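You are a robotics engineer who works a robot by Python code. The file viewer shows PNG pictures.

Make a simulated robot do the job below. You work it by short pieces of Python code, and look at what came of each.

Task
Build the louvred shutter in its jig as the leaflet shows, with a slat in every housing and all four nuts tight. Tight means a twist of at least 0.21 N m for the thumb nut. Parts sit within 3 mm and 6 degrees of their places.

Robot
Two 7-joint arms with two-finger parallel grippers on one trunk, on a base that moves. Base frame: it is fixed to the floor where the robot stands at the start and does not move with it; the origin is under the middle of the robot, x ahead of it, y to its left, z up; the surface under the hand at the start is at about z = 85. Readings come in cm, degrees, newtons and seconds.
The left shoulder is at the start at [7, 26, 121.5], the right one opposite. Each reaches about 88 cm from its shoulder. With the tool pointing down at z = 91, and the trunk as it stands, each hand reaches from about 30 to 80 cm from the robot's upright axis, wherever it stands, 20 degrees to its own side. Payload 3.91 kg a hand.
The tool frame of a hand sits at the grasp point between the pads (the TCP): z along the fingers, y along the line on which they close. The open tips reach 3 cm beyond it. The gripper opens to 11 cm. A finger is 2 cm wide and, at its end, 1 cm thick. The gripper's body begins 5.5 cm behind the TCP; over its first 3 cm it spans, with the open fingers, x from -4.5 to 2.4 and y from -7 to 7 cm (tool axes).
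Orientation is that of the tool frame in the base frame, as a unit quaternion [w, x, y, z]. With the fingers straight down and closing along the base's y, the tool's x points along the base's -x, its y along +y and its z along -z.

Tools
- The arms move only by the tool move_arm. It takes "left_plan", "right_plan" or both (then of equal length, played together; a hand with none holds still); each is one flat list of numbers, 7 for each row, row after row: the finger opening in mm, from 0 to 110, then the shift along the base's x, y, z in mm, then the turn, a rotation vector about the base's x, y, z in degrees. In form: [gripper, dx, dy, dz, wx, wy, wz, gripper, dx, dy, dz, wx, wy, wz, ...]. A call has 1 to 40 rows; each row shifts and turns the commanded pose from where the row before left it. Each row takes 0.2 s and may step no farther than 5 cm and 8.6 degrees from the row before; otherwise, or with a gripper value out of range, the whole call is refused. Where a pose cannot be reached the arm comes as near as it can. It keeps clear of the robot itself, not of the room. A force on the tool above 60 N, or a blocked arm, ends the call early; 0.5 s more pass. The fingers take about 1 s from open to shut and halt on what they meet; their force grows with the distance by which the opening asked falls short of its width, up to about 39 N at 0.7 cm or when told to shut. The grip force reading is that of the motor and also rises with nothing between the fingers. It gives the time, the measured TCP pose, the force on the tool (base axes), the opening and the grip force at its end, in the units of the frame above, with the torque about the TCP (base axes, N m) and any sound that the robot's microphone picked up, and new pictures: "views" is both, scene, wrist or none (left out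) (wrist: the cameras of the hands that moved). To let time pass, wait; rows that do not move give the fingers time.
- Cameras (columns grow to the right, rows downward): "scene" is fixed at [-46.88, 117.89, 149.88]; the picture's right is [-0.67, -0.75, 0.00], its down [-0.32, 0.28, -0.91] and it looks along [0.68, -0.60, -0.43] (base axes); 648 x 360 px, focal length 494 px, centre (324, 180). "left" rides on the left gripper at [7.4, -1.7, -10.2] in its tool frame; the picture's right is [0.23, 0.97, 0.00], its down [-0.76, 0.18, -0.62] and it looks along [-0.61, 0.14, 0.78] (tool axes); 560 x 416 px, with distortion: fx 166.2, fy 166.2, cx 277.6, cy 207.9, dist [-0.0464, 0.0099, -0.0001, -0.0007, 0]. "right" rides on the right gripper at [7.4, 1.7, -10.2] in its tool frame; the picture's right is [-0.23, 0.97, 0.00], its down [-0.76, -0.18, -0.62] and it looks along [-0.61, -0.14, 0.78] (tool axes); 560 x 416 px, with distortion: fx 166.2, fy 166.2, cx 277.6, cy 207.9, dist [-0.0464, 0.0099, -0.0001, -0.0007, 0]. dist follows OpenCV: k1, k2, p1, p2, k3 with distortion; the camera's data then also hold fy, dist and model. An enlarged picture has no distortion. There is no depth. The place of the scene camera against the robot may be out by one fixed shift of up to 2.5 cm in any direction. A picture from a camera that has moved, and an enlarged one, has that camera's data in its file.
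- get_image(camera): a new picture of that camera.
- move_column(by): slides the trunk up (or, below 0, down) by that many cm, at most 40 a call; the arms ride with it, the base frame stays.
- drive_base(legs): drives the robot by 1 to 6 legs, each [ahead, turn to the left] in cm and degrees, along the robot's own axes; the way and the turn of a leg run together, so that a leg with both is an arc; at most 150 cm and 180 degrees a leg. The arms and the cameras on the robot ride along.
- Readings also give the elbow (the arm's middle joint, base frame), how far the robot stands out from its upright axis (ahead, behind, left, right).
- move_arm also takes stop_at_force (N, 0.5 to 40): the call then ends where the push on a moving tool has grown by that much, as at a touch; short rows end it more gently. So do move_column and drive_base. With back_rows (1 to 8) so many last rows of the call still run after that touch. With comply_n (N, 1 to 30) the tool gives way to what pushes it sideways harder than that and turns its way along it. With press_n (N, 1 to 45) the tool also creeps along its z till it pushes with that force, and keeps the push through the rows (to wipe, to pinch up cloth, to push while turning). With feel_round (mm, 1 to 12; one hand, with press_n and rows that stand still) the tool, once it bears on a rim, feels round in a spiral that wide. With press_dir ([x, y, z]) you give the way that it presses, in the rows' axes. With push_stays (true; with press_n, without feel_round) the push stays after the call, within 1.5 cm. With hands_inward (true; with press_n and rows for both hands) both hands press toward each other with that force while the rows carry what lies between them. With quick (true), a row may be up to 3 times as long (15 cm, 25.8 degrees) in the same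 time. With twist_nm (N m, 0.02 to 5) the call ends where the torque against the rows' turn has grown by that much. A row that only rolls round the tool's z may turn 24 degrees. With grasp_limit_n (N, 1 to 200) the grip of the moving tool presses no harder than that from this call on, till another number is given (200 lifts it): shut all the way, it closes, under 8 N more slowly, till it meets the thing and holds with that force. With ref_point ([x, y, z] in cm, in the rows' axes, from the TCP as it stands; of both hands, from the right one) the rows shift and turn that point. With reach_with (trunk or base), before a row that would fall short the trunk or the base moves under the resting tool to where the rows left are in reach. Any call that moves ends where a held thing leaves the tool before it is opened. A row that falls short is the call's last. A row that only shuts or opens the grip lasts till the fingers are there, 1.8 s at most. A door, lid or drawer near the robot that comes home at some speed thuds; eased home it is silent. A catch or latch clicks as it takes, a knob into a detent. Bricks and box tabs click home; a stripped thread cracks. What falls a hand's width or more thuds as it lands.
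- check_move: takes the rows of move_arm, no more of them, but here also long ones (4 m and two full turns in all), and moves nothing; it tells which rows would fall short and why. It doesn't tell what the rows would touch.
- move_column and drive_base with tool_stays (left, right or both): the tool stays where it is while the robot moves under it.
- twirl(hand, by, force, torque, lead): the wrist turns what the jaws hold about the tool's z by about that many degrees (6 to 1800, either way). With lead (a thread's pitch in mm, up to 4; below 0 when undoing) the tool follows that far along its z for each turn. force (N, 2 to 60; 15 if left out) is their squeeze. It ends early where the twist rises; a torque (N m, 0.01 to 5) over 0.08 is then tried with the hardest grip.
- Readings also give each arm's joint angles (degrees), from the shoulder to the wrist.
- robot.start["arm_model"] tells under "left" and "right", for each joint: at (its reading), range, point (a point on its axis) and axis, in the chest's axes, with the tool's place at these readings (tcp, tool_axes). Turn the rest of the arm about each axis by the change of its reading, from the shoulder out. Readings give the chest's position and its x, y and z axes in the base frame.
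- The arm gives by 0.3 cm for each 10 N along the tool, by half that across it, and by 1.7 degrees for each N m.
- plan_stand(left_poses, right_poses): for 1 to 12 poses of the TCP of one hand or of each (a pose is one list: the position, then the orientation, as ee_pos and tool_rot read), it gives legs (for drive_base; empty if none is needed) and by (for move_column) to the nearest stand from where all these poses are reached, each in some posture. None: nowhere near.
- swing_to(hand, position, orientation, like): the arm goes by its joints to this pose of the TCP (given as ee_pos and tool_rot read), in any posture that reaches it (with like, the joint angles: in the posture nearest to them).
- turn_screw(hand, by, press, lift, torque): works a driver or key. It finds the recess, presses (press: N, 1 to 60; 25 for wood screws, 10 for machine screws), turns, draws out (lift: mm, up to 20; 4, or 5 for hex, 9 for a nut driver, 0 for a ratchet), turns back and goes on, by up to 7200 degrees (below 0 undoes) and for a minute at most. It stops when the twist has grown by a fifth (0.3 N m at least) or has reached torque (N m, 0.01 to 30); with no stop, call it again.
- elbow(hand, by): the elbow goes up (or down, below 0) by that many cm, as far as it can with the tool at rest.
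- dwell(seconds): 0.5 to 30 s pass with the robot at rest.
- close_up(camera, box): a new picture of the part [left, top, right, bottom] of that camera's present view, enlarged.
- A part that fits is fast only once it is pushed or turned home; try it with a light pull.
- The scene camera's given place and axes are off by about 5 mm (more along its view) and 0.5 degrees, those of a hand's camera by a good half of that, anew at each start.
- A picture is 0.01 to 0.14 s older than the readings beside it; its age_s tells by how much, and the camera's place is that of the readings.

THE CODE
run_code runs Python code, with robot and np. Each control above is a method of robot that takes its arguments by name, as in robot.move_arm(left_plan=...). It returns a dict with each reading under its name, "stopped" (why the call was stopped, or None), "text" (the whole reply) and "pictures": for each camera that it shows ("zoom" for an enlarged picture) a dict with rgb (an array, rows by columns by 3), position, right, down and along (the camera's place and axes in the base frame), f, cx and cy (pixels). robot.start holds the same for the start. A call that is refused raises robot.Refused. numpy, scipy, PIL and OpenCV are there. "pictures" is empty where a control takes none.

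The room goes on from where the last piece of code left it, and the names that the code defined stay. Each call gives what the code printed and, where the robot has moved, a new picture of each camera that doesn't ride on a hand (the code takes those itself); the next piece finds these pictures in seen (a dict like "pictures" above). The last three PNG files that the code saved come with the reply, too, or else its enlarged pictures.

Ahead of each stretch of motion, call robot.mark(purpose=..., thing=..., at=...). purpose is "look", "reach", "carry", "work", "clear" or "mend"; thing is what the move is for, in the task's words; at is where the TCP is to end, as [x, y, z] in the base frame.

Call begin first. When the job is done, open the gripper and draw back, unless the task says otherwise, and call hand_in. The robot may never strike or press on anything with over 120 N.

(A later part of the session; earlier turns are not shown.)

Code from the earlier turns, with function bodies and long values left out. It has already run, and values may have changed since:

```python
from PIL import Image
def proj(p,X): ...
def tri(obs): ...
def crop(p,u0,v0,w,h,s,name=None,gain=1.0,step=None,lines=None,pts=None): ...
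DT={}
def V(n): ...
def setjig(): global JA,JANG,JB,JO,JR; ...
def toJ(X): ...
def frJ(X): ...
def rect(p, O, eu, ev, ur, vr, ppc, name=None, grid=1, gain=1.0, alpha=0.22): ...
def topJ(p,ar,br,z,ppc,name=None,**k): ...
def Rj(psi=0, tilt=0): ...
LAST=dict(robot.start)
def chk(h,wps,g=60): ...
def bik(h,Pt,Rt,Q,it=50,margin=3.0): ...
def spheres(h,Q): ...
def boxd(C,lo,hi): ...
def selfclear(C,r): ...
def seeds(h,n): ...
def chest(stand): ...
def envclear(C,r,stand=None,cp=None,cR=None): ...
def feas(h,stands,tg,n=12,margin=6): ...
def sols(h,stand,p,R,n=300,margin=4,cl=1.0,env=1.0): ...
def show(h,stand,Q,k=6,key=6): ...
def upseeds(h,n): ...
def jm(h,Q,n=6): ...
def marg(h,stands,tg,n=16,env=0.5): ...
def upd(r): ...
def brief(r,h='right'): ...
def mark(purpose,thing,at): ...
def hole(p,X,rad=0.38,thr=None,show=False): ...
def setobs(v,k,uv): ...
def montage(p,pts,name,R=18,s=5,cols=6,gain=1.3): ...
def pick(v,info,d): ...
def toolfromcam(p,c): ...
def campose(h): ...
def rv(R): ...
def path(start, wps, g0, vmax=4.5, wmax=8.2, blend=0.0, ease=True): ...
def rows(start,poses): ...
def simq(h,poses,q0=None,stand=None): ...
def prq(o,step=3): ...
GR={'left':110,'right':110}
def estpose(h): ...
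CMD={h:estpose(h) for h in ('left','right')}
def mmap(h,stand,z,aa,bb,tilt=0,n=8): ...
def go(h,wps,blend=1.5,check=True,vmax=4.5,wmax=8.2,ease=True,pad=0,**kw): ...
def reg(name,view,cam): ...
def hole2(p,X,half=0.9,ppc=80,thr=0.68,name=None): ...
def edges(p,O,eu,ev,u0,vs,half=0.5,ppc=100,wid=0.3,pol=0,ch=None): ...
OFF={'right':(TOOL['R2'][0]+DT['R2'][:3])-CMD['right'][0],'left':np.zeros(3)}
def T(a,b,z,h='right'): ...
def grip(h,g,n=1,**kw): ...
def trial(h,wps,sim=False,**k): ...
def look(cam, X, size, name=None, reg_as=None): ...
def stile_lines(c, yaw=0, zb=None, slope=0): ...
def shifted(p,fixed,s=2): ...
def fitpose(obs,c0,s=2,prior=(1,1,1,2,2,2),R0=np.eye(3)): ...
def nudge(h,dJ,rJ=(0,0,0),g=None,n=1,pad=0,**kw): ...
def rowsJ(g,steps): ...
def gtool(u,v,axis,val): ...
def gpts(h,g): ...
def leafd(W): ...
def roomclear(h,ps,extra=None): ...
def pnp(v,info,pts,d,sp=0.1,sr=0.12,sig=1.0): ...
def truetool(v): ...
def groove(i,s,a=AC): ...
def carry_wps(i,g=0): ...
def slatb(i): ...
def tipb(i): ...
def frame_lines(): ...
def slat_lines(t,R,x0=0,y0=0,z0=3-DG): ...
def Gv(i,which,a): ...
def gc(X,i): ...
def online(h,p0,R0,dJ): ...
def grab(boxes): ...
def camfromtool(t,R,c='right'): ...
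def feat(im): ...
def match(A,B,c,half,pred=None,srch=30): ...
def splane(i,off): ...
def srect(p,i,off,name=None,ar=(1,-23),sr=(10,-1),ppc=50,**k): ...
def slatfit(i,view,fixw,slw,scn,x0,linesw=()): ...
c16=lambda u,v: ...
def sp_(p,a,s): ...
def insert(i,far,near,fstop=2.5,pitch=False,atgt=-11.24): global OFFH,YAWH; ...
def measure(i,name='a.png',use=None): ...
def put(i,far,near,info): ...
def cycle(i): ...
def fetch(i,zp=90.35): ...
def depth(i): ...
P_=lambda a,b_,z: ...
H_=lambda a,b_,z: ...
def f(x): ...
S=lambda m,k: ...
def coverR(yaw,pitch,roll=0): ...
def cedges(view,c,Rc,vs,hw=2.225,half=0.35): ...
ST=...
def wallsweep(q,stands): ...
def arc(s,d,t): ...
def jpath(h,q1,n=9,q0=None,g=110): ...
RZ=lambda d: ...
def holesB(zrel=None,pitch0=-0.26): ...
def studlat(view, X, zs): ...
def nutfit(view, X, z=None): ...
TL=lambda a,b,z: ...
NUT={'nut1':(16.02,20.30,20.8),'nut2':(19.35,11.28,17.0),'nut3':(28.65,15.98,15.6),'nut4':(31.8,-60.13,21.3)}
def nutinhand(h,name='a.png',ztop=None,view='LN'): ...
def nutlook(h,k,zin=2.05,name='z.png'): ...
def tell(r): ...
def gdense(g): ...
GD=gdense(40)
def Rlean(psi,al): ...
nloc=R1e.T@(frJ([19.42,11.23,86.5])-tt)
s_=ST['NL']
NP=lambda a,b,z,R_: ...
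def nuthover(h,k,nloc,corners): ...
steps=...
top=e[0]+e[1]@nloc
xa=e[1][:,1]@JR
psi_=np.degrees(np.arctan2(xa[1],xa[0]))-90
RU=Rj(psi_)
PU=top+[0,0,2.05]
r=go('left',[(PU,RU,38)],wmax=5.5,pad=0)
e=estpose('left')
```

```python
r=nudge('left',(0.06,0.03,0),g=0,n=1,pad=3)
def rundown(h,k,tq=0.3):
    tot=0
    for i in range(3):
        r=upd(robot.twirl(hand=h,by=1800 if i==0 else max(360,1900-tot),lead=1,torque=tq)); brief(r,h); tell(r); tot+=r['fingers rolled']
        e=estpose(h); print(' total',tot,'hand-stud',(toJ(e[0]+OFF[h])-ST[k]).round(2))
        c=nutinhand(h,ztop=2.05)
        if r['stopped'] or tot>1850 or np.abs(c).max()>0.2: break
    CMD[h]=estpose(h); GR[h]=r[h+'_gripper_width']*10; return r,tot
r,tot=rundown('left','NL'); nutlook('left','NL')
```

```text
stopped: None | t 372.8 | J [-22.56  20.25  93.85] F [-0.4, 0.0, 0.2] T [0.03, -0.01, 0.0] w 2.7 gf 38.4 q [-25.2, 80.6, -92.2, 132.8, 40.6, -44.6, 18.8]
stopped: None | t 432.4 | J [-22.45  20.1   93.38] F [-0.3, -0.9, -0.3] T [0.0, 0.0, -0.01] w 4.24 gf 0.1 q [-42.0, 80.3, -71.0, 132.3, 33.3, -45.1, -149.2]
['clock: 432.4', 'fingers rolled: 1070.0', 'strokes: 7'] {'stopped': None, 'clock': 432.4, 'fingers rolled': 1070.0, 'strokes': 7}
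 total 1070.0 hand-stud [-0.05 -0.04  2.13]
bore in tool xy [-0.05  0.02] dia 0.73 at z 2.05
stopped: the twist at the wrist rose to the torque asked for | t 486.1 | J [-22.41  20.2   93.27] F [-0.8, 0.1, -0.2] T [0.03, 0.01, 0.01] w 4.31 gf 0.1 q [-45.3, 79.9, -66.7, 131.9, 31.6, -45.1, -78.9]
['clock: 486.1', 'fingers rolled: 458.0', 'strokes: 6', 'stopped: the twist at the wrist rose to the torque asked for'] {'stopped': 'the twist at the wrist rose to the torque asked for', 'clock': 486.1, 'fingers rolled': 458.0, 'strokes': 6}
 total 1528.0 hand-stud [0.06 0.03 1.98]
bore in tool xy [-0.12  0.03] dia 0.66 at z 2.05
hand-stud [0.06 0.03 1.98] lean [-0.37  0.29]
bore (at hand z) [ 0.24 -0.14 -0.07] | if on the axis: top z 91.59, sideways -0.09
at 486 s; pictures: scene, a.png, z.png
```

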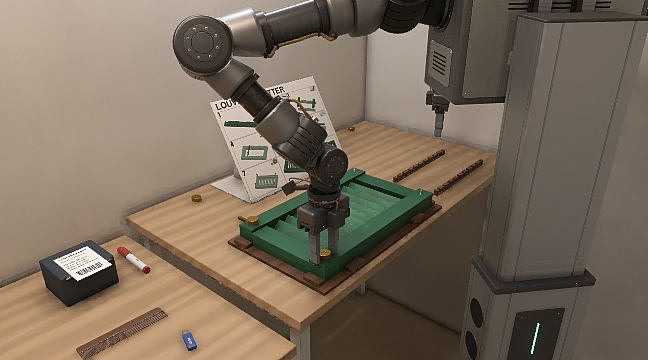

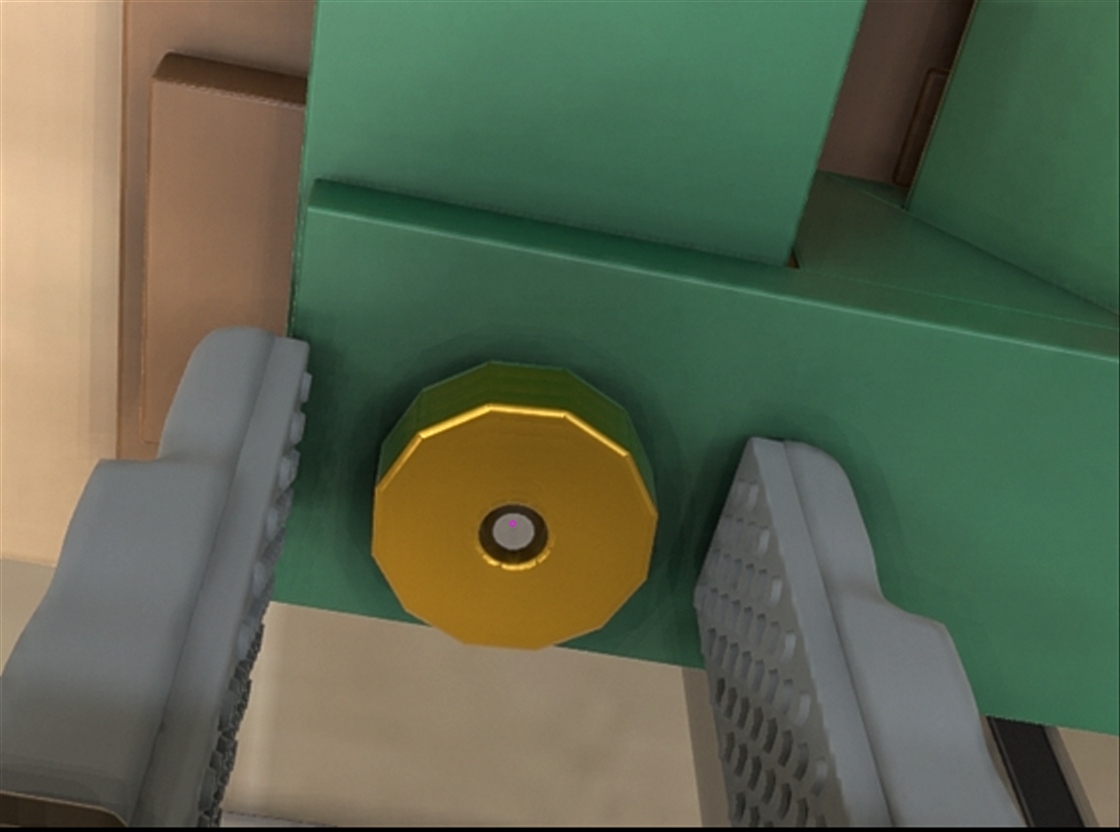

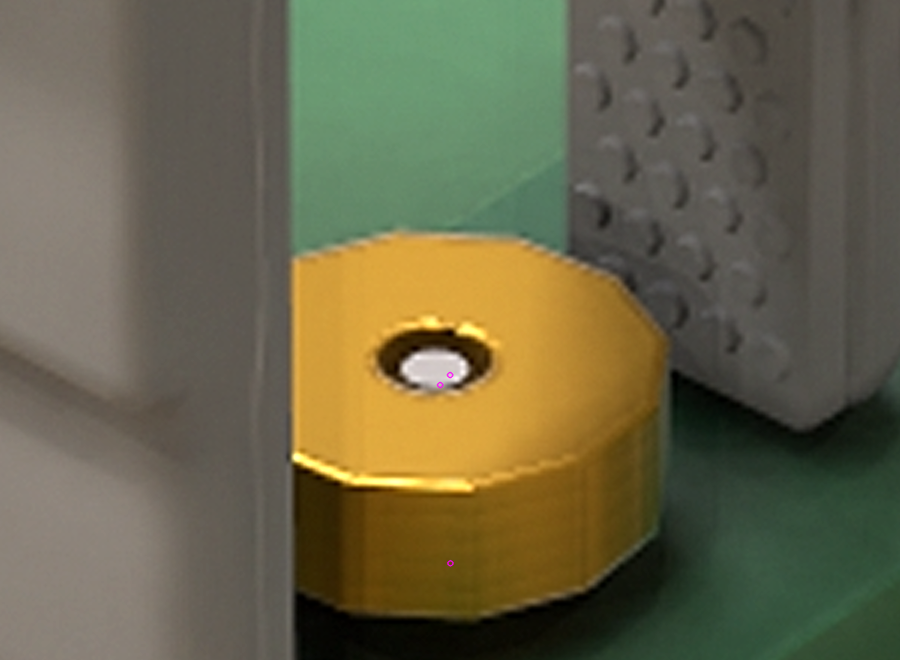

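```python
OFF['left']=JR@np.array([-0.1,-0.02,0.17])
a_,b_,_=NUT['nut3']; RN=Rj(-104.4); p0,R0=CMD['left']
w=[(p0+[0,0,2.4],R0,42,2.0),(TL(0,20,96.5),Rj(-135),42),(TL(a_-3.0,b_+0.8,94.3),RN,40),(TL(a_,b_,92.6),RN,40,2.0),(TL(a_,b_,90.5),RN,40,1.2)]
ps=path(CMD['left'],w,43,blend=0.6); cl=min(leafd(p_+OFF['left']+GD@R_.T) for p_,R_,g_ in ps); rc=roomclear('left',ps); print(trial('left',w,sim=True,blend=0.6),cl,rc)
print(chk('left',[(x[0],x[1]) for x in w]+[(TL(a_,b_,88.5),RN),(TL(a_-1,b_,92),RN),(TL(12,17,96.5),Rj(-110)),(TL(-5,0,97),Rj(-170)),(TL(-22.5,-20,96.5),Rj(-241.6)),(TL(-22.5,-20,93.5),Rj(-241.6))],g=40)['text'])
```

```text
0 [-46.  81. -67. 134.  34. -46. -81.] err 0.00 self 17.1 env 17.2 [ -6.  34. 134.]
3 [-40.  95. -61. 133.  13. -38. -40.] err 0.00 self 17.4 env 18.9 [  0.  30. 141.]
6 [-34. 102. -50. 123.  -7. -22.   1.] err 0.00 self 17.2 env 19.2 [  2.  28. 145.]
9 [-30.  96. -27. 104. -32.  -6.  18.] err 0.00 self 17.3 env 17.2 [  2.  29. 142.]
12 [ 11.  69. -19.  64. -74. -15.   1.] err 0.00 self 16.5 env 7.4 [  1.  25. 128.]
15 [ 40.  57. -33.  24. -71. -20. -23.] err 0.02 self 15.3 env 4.0 [  7.  15. 126.]
17 [ 46.  53. -34.   8. -67. -20. -34.] err 0.02 self 14.7 env 3.9 [  8.  12. 126.]
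18 rows: every row is in reach 4.146624879957592 (4.2, 2.58)
every row is in reach
at 486 s; pictures: scene
```

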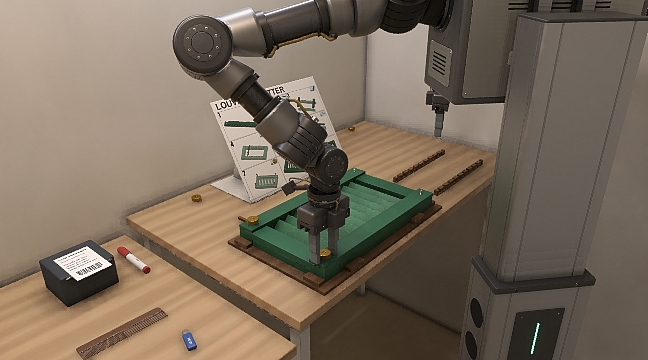

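```python
t_=trial('left',w+[(TL(a_+0.2,b_,88.4),RN,40,0.6)],blend=0.6); print(t_)
def nutover(h,key):
    a_,b_,_=NUT[key]; box=[222,128,342,217] if h=='left' else [213,128,333,217]
    p=robot.close_up(camera=h,box=box)['pictures']['zoom']; reg('LN',p,h); DT['LN']=DT['LN']+np.r_[OFF[h],0,0,0]; t1,R1e=truetool('LN')
    print('hand',toJ(t1).round(2),'cmd-est',((CMD[h][0]+OFF[h]-t1)@JR).round(2),'turn',(rv(R1e@CMD[h][1].T)@JR).round(2))
    X=frJ([a_,b_,86.5]); crop(V('LN'),0,0,560,416,2,'a.png',gain=1.2,pts=[X,t1+R1e[:,2]*(t1[2]-86.5)]); hw=hole2(V('LN'),X,half=0.9,thr=0.7); print('wrist',nutfit(V('LN'),X),hw and toJ(hw[2]).round(2))
    look('scene',frJ([a_,b_,87.5]),54,reg_as='Sc'); w2=LAST[h+'_gripper_width']/2+0.08; crop(V('Sc'),0,0,648,360,2,'z.png',gain=1.3,pts=[t1+R1e@np.array([sx_,sy_,3.0]) for sx_ in(-1,1) for sy_ in(-w2,w2)])
if 'short' not in t_:
    mark('reach','thumb nut',frJ([a_,b_,88.55]))
    r=go('left',w,blend=0.6); nutover('left','nut3')
```

```text
21 rows: every row is in reach
stopped: None | t 490.2 | J [28.67 15.88 90.3 ] F [-0.2, -0.8, 0.4] T [0.02, 0.02, -0.05] w 3.99 gf 0.0 q [46.3, 52.4, -34.4, 7.7, -65.8, -19.9, -34.8]
left joints allow a turn about the tool's z of: [130.0, -210.0]
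hand [28.56 15.86 90.51] cmd-est [ 0.09  0.12 -0.01] turn [ 0.13 -0.36 -0.14]
wrist (array([28.74, 15.96]), 1.286, 15.2, 42.1) [28.71 16.1  86.5 ]
at 490 s; pictures: scene, a.png, z.png
```

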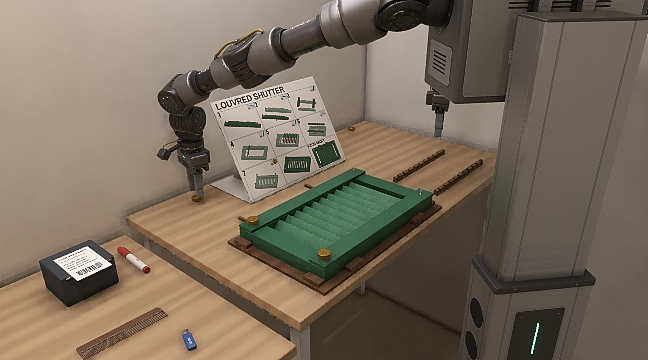

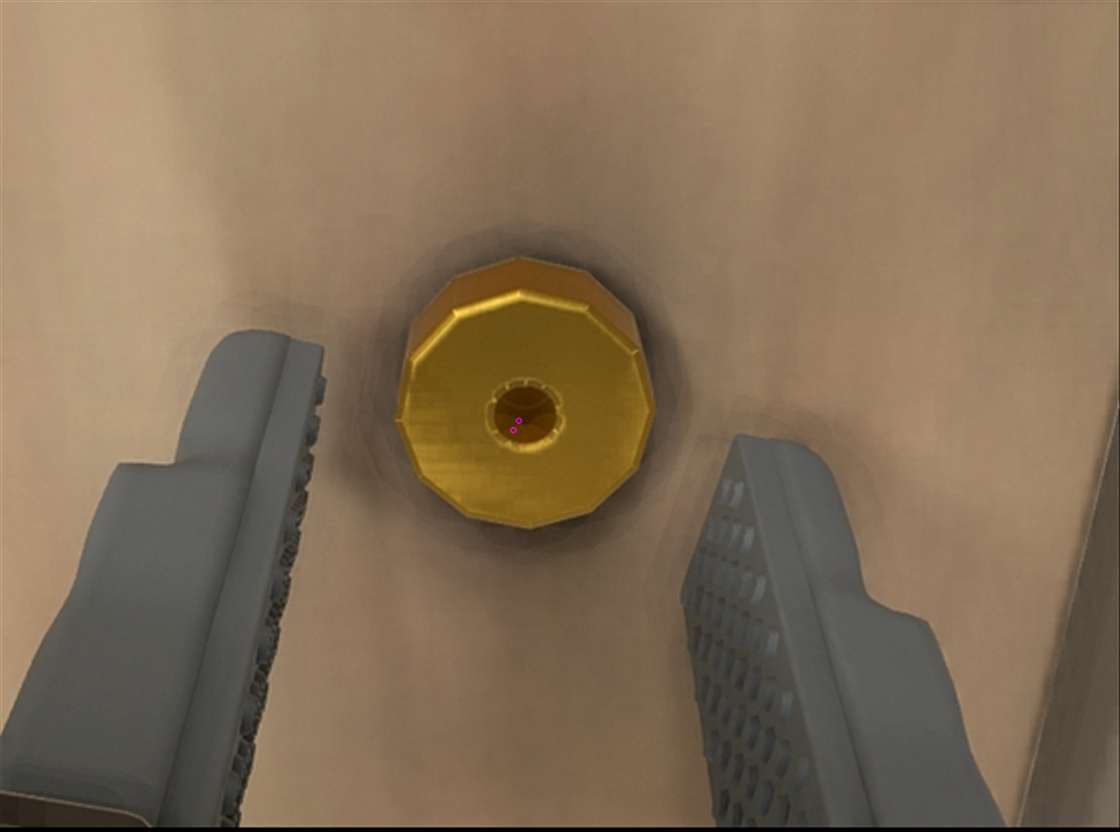

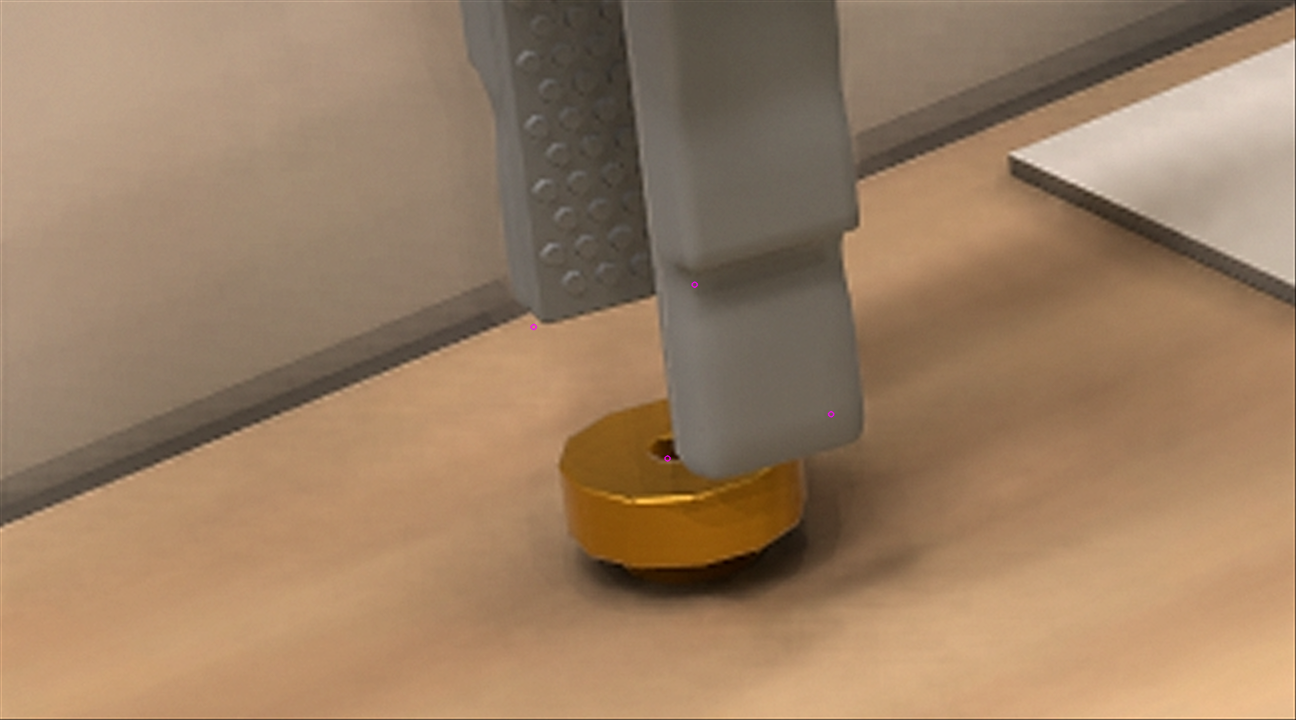

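```python
steps=[((0.08,0.09,-0.55),(0,0.15,0)),((0,0,-0.65),(0,0,0)),((0,0,-0.5),(0,0,0)),((0,0,-0.28),(0,0,0))]
rw=rowsJ(40,steps); ck=robot.check_move(left_plan=rw)['text']; print(ck)
if 'short' not in ck:
    r=upd(robot.move_arm(left_plan=rw,stop_at_force=4)); brief(r,'left')
    e=estpose('left'); zt=toJ(e[0]+OFF['left'])[2]+0.03-86.5; c=nutinhand('left',ztop=zt)
    if abs(c[0])<0.22 and r['stopped'] is None:
        r=grip('left',0); e=estpose('left'); zt=toJ(e[0]+OFF['left'])[2]+0.03-86.5; c=nutinhand('left',ztop=zt)
    CMD['left']=e; print(toJ(e[0]+OFF['left']).round(2),(rv(e[1]@RN.T)@JR).round(2))
look('scene',frJ(ST['NR']),54,reg_as='SNR'); look('right',frJ(ST['NR']),24,reg_as='RNR')
Image.fromarray(np.hstack([topJ(V(n_),(-23.5,-21.5),(-21,-19),91.49,200,gain=1.1,grid=0.5) for n_ in('SNR','RNR')])).save('z.png')
```

```text
every row is in reach
stopped: None | t 492.2 | J [28.75 15.94 88.52] F [0.4, 0.3, 0.4] T [0.01, 0.0, 0.01] w 3.99 gf 0.0 q [41.4, 50.2, -4.4, 3.9, -54.6, -40.2, -55.7]
bore in tool xy [0.08 0.03] dia 0.65 at z 2.11
stopped: None | t 493.0 | J [28.76 15.92 88.45] F [-0.3, 0.2, 2.4] T [0.0, 0.02, 0.01] w 2.51 gf 39.1 q [41.5, 50.2, -4.5, 4.0, -54.6, -40.2, -55.6]
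bore in tool xy [ 0.21 -0.01] dia 0.65 at z 2.13
[28.72 15.88 88.6 ] [ 0.26 -0.32 -0.11]
at 493 s; pictures: scene, a.png, z.png
```

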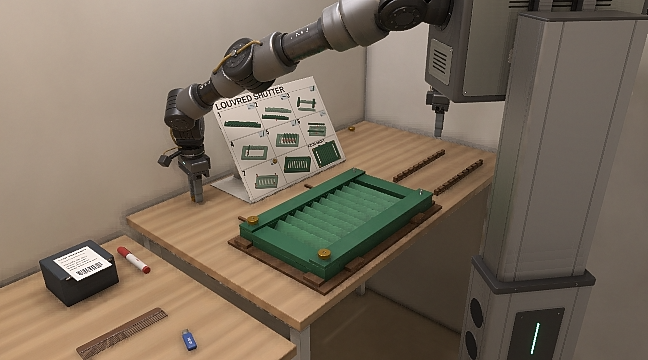

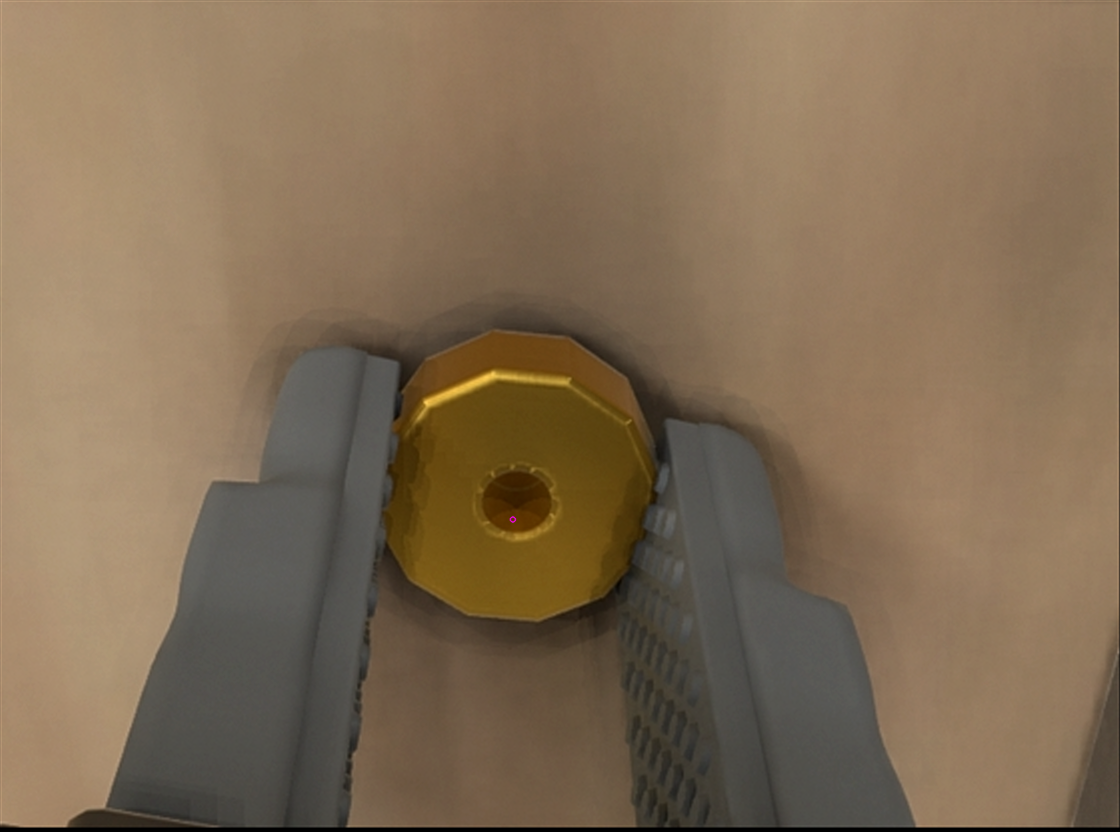

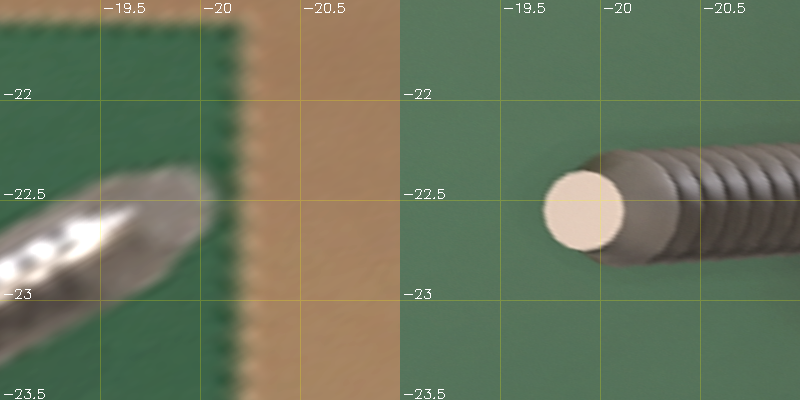

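```python
ST['NR']=np.array([-22.53,-19.89,91.49])
z=look('scene',frJ([a_,b_,86.5]),54,reg_as='Sc'); crop(V('Sc'),162,60,324,240,3,'z.png',gain=1.4)
p=robot.close_up(camera='left',box=[248,156,322,211])['pictures']['zoom']; reg('LN',p,'left'); t1,R1e=truetool('LN'); v=V('LN')
A=rect(v,t1+R1e[:,2]*2.1,R1e[:,1],R1e[:,0],(-2.2,2.2),(2.2,-2.2),200,grid=0.5,gain=1.3); Image.fromarray(A).save('a.png')
```

```text
at 493 s; pictures: z.png, a.png
```

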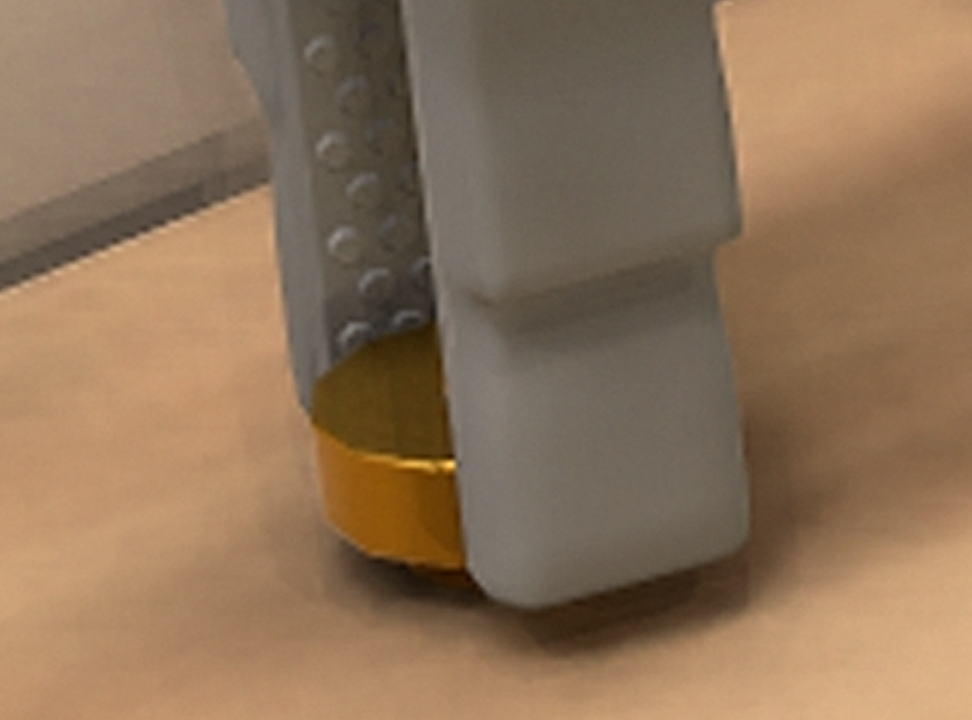

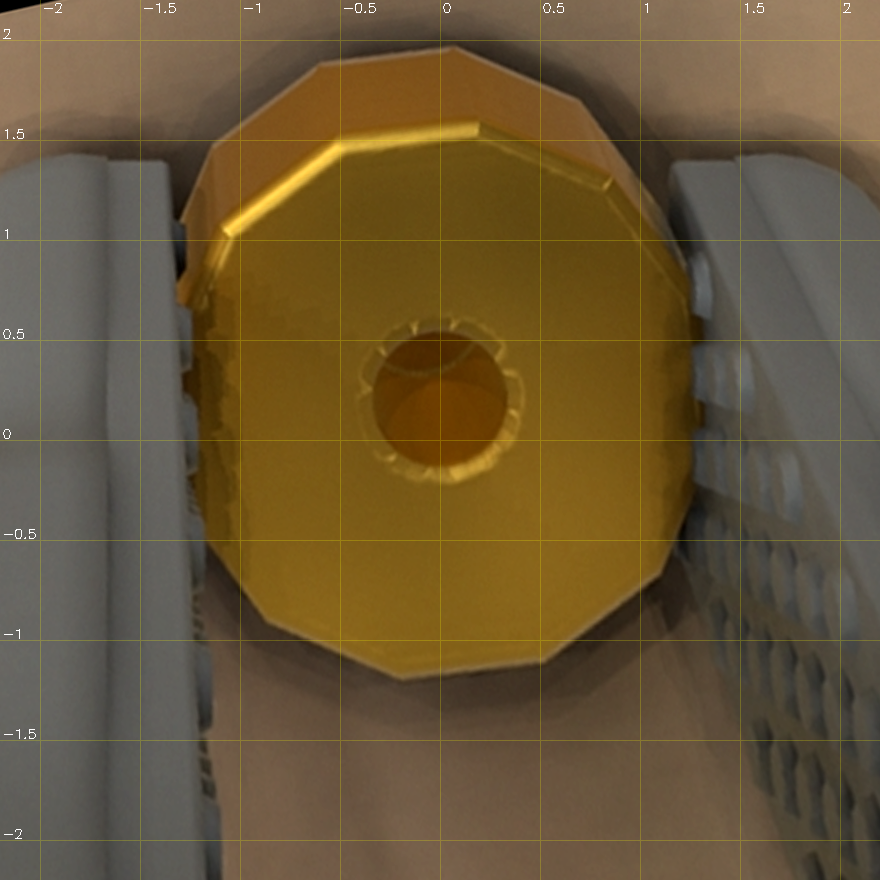

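```python
s_=ST['NR']; p0,R0=CMD['left']
mark('carry','thumb nut',frJ([s_[0],s_[1],94.05]))
r=go('left',[(p0+JR@[-0.3,0,2.5],R0,0,1.2)]); c=nutinhand('left',ztop=2.1)
```

```text
stopped: None | t 494.3 | J [28.5  16.05 90.92] F [0.2, 0.3, -0.1] T [-0.02, 0.0, 0.0] w 2.51 gf 38.6 q [34.7, 54.0, -8.5, 20.7, -68.3, -37.3, -35.8]
left joints allow a turn about the tool's z of: [210.0, -360.0]
bore in tool xy [ 0.22 -0.01] dia 0.65 at z 2.10
at 494 s; pictures: scene, a.png
```

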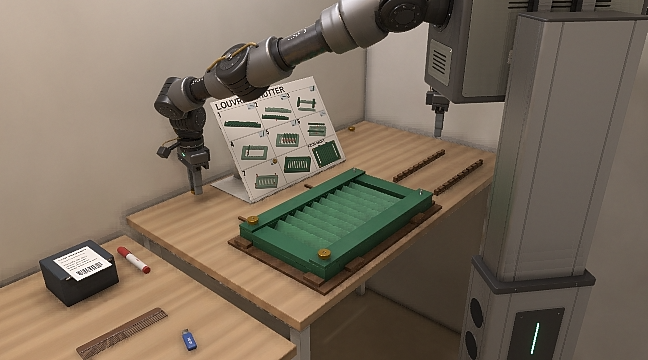

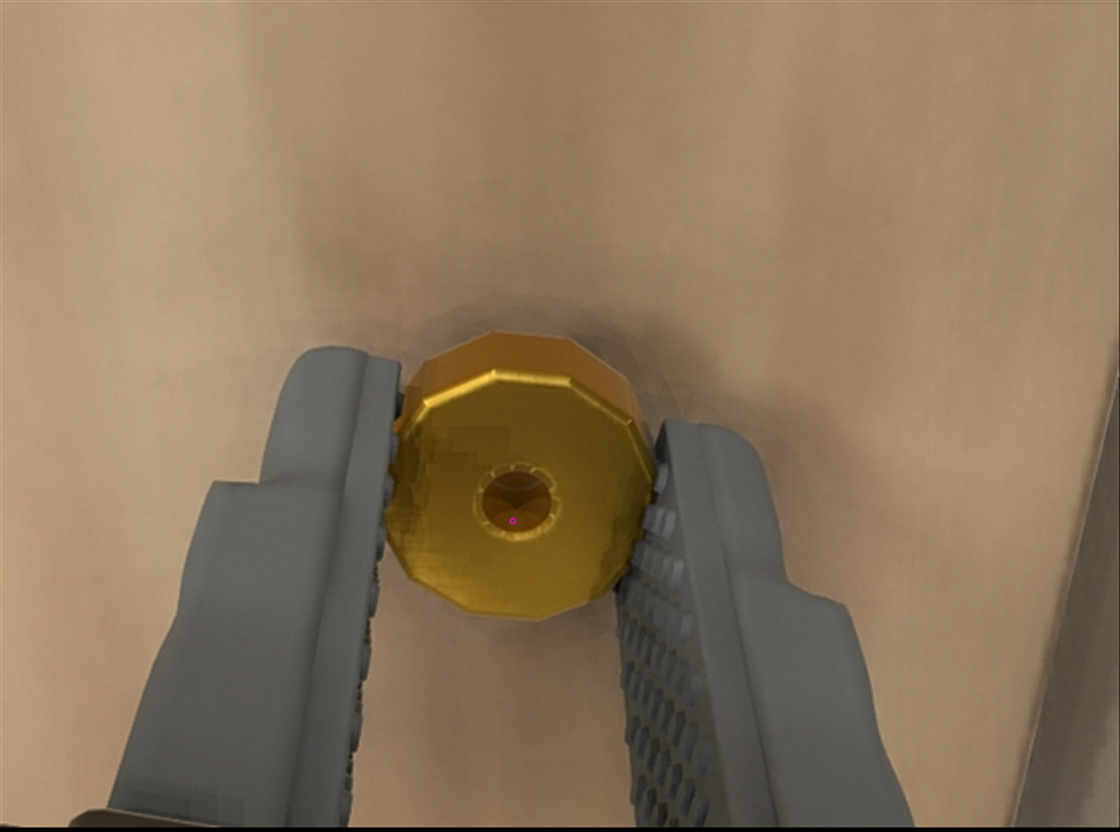

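```python
OFF['left']=JR@np.array([-0.05,-0.08,0.25])
nloc=np.array([0.215,-0.01,2.1]); p0,R0=CMD['left']; RS=Rj(-241.6)
w=[(TL(22,17,95.3),Rj(-106),0),(TL(8,13,96.8),Rj(-125),0),(NP(s_[0]+0.8,s_[1]+0.8,94.6,RS),RS,0),(NP(s_[0],s_[1],94.3,RS),RS,0,1.2),(NP(s_[0],s_[1],93.25,RS),RS,0,0.6)]
ps=path(CMD['left'],w,0,blend=0.7,vmax=4.0); cl=min(leafd(p_+OFF['left']+GD@R_.T) for p_,R_,g_ in ps); t_=trial('left',w,sim=True,blend=0.7,vmax=4.0); print(t_,cl,roomclear('left',ps))
```

```text
0 [ 26.  57.  -6.  35. -76. -36. -23.] err 0.02 self 15.4 env 4.3 [  4.  18. 124.]
3 [-10.  66.   5.  84. -82. -22.   7.] err 0.00 self 16.4 env 10.4 [ -3.  28. 126.]
6 [-25.  67.  10. 111. -82. -26.  13.] err 0.02 self 16.5 env 17.5 [ -5.  31. 127.]
9 [ -6.  69. -19. 125. -82. -31.  12.] err 0.01 self 16.5 env 19.5 [ -2.  28. 126.]
12 [ 36.  64. -72. 135. -82. -38.  17.] err 0.01 self 15.8 env 19.5 [  5.  19. 126.]
15 [  61.   42. -107.  139.  -82.  -42.   25.] err 0.01 self 12.5 env 18.5 [  9.   3. 126.]
18 [  68.   18. -118.  137.  -82.  -40.   25.] err 0.01 self 7.7 env 19.5 [  5. -13. 126.]
21 [  68.    6. -118.  131.  -82.  -36.   17.] err 0.02 self 6.9 env 19.0 [  1. -19. 126.]
23 [  67.    7. -118.  129.  -81.  -37.   15.] err 0.01 self 6.9 env 18.1 [  1. -19. 125.]
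24 rows: every row is in reach 4.004114405671466 (4.09, 4.46)
at 494 s; pictures: scene
```

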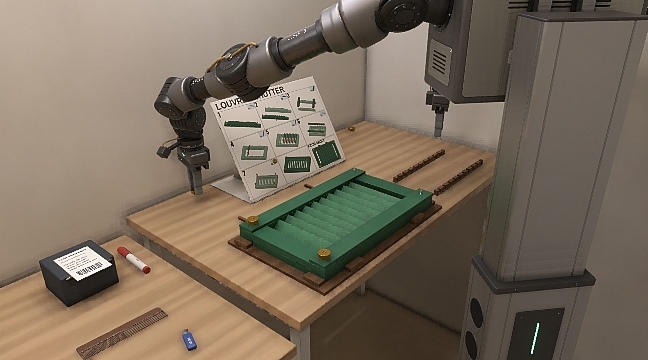

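```python
r=go('left',w,blend=0.7,vmax=4.0)
cNR=[[s_[0]+x_,s_[1]-2.52,90.17] for x_ in(-2.22,2.22)]
if r:
    c=nutinhand('left',ztop=2.1); print((rv(estpose('left')[1]@RS.T)@JR).round(2)); nuthover('left','NR',nloc,cNR)
    look('right',frJ(s_+[0,0,0.8]),30,reg_as='RN'); t1,R1e=truetool('LW'); X=t1+R1e@nloc; crop(V('RN'),0,0,560,416,1.6,'b.png',gain=1.3,pts=[X,frJ(s_),frJ(s_-[0,0,1.32])])
    h_=hole2(V('RN'),X,half=0.8,thr=0.7); print('right cam bore',h_ and (round(h_[1],2),(toJ(h_[2])-s_).round(2)))
```

```text
stopped: None | t 499.5 | J [-22.48 -19.56  95.02] F [0.4, -0.1, -1.0] T [0.0, -0.02, -0.05] w 2.51 gf 39.6 q [70.6, 4.8, -124.7, 129.4, -73.5, -37.8, 15.0]
left joints allow a turn about the tool's z of: [180.0, -150.0]
bore in tool xy [ 0.23 -0.04] dia 0.75 at z 2.10
[-0.17  0.1   0.  ]
nut top by the readings [0.01 0.02 1.74] cmd-est [-0.01 -0.03  0.02]
scene bore (0.63, array([-0.16,  0.42,  1.74]))
right cam bore (0.75, array([-0.02, -0.14,  1.74]))
at 499 s; pictures: scene, a.png, z.png, b.png
```

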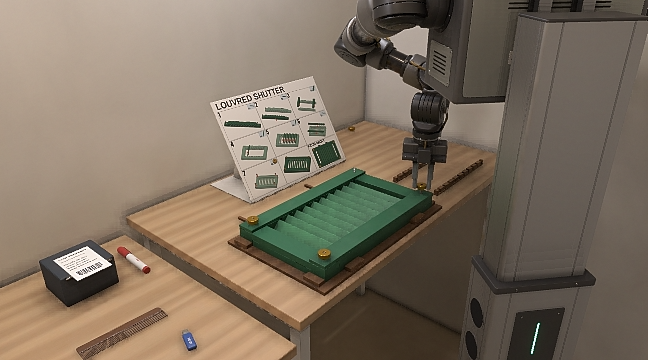

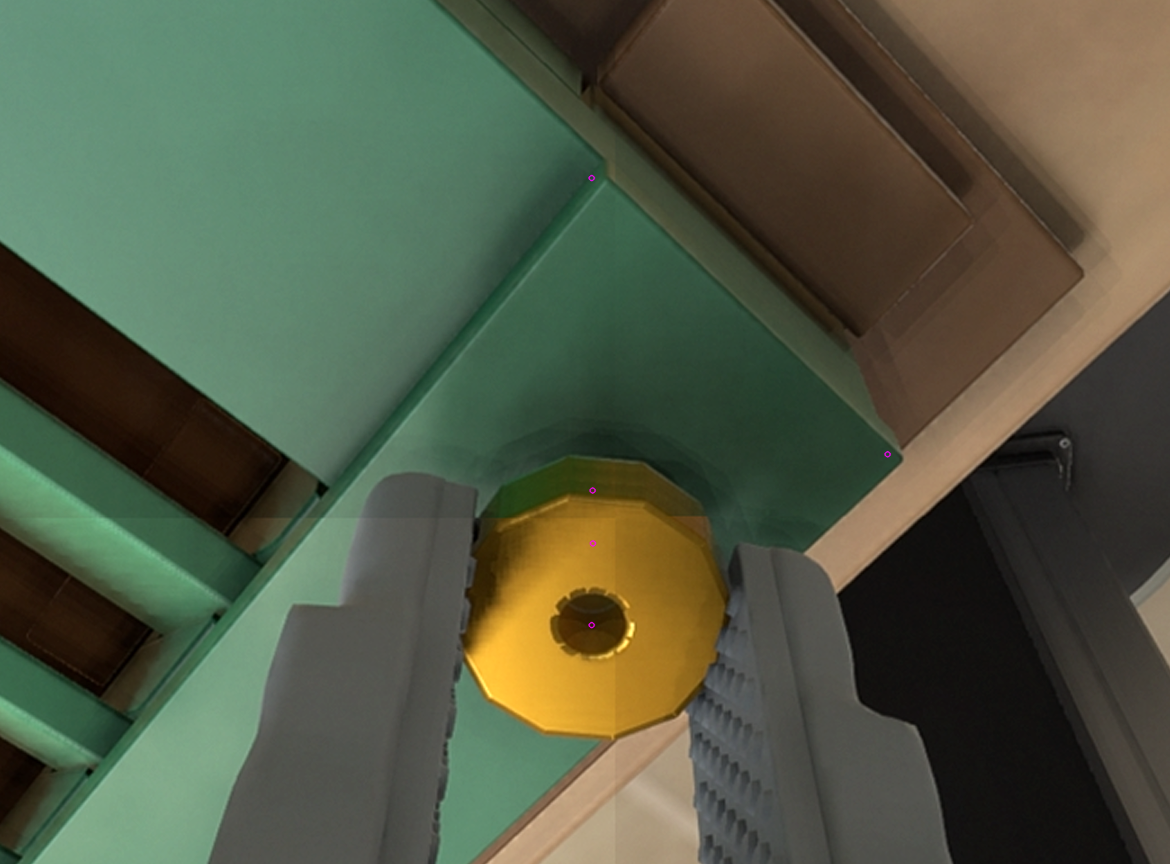

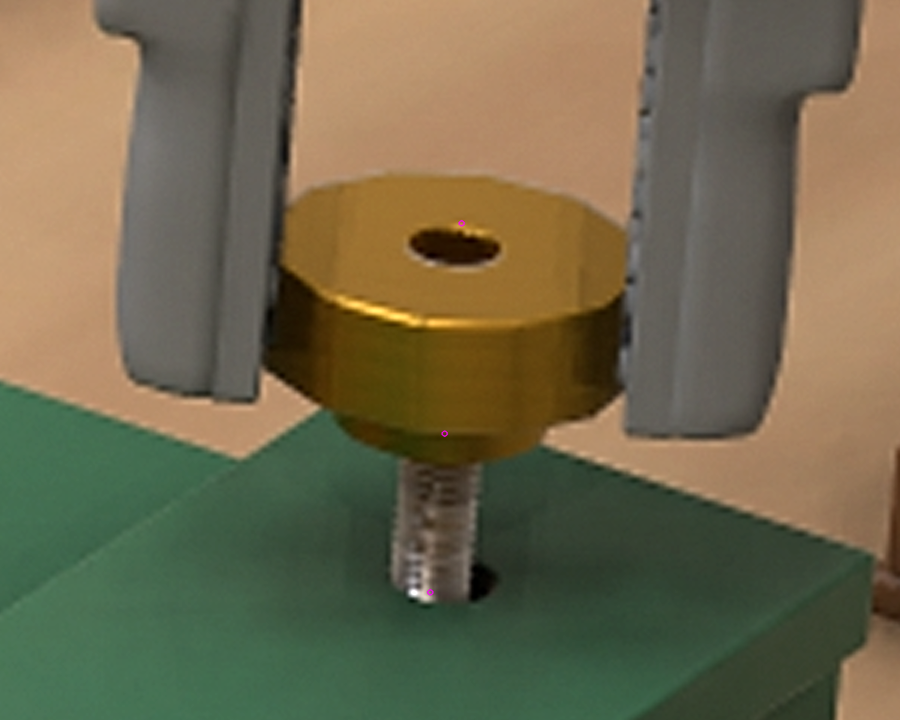

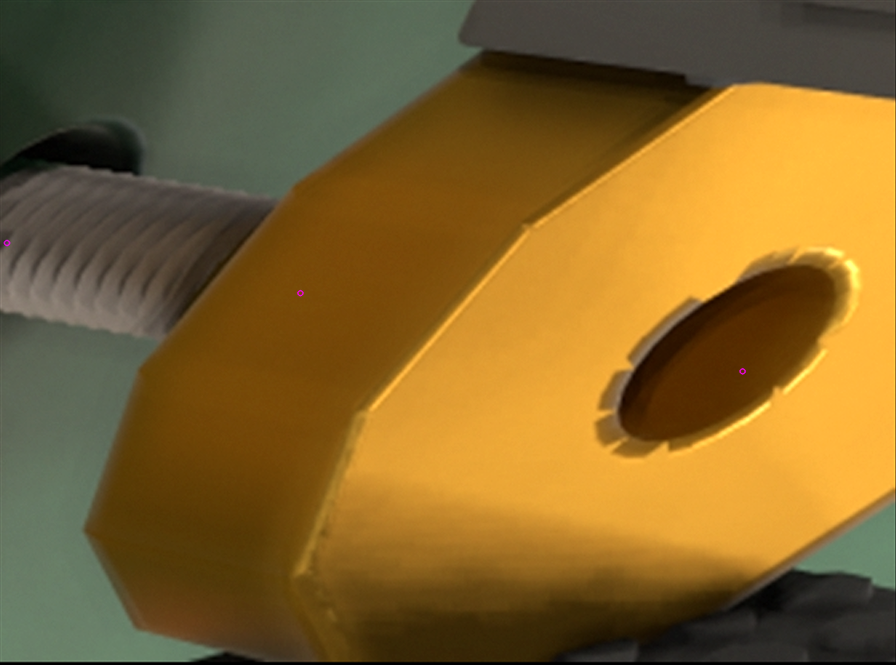

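```python
steps=[((0,-0.1,-0.03),(0,0,0)),((0,0,-0.1),(0,0,0)),((0,0,-0.2),(0,0,0)),((0,0,-0.3),(0,0,0)),((0,0,-0.3),(0,0,0)),((0,0,-0.2),(0,0,0))]
r=upd(robot.move_arm(left_plan=rowsJ(0,steps),stop_at_force=3)); brief(r,'left'); CMD['left']=estpose('left')
def twoview(k,X):
    s_=ST[k]; look('scene',X,54,reg_as='Sc'); look('right',X,30,reg_as='RN'); a_=hole2(V('Sc'),X,half=0.8,thr=0.7); b_=hole2(V('RN'),X,half=0.8,thr=0.7)
    Y,res=tri([(V('Sc'),*a_[0]),(V('RN'),*b_[0])]); print('nut top - stud tip',(toJ(Y)-s_).round(2),np.round(res,2)); uv=proj(V('Sc'),frJ(s_+[0,0,0.3]))[0]; crop(V('Sc'),uv[0]-150,uv[1]-120,300,240,3,'z.png',gain=1.3); return Y
e=CMD['left']; Y=twoview('NR',e[0]+OFF['left']+e[1]@nloc-[0,0,0.16]); c=nutinhand('left',ztop=2.1)
```

```text
stopped: stopped in row 5 (left hand): the force on the tool changed by as much as was asked; the commanded pose now lies on the row's line, as far along as the tool got | t 500.9 | J [-22.5  -19.89  94.7 ] F [0.4, -0.3, -0.5] T [-0.03, 0.03, -0.02] w 2.51 gf 39.1 q [70.6, 4.8, -124.5, 128.9, -73.3, -37.5, 14.3]
nut top - stud tip [ 0.04 -0.11  1.32] [0.01 0.01]
bore in tool xy [ 0.23 -0.04] dia 0.75 at z 2.10
at 501 s; pictures: scene, z.png, a.png
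```

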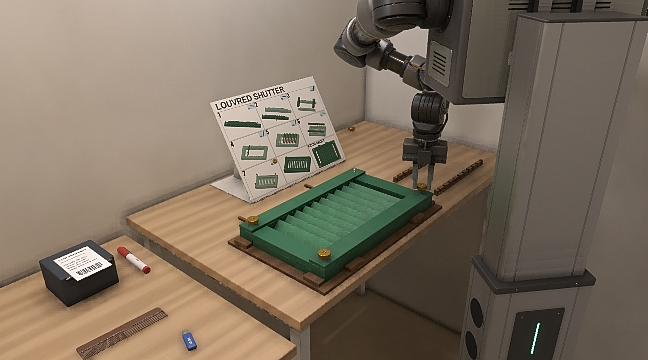

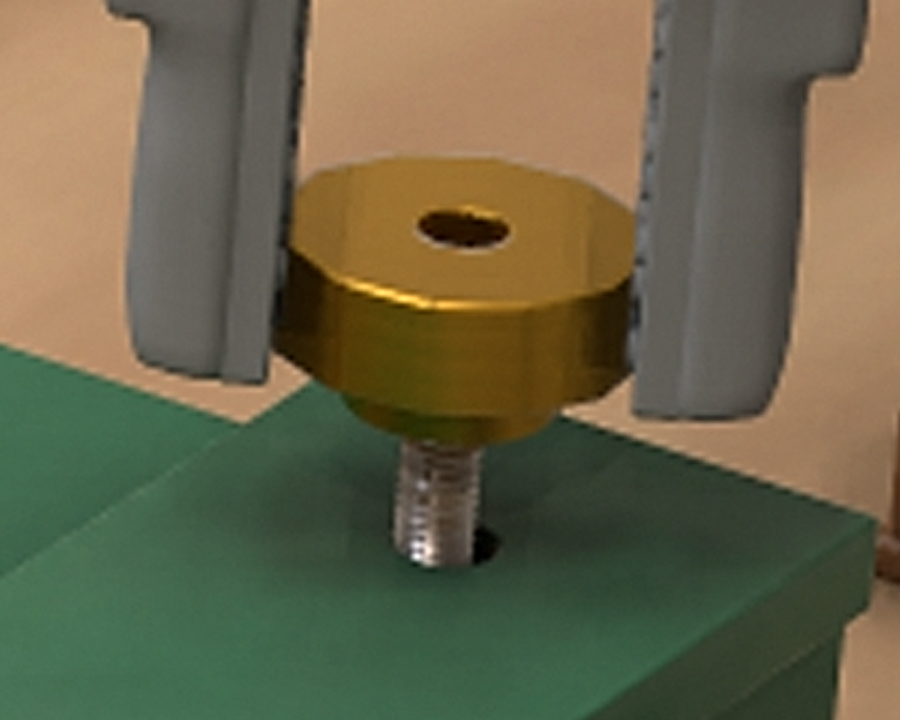

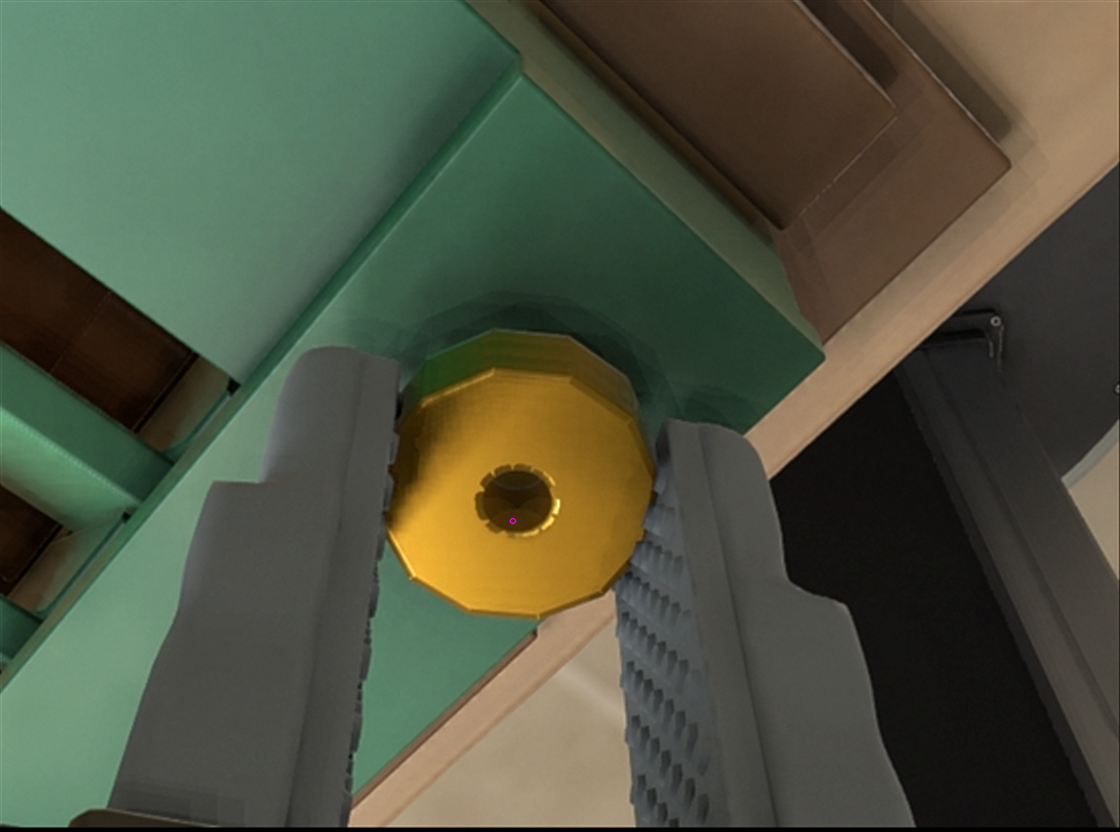

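```python
steps=[((-0.01,0.035,0),(0,0,0))]*2+[((0,0,0),(0,0,0))]*9
r=upd(robot.move_arm(left_plan=rowsJ(0,steps),press_n=4)); brief(r,'left'); print(r.get('left_mean force')); CMD['left']=estpose('left')
e=CMD['left']; Y=twoview('NR',e[0]+OFF['left']+e[1]@nloc-[0,0,0.16]); c=nutinhand('left',ztop=2.1)
```

```text
stopped: None | t 503.3 | J [-22.59 -19.69  93.92] F [0.3, 0.3, 3.2] T [-0.03, -0.01, 0.0] w 2.51 gf 39.4 q [69.4, 5.4, -124.8, 127.5, -72.6, -38.4, 12.3]
[-0.12, -0.27, 0.78]
nut top - stud tip [ 0.01 -0.01  0.46] [0.02 0.02]
bore in tool xy [ 0.22 -0.04] dia 0.74 at z 2.10
at 503 s; pictures: scene, z.png, a.png
```

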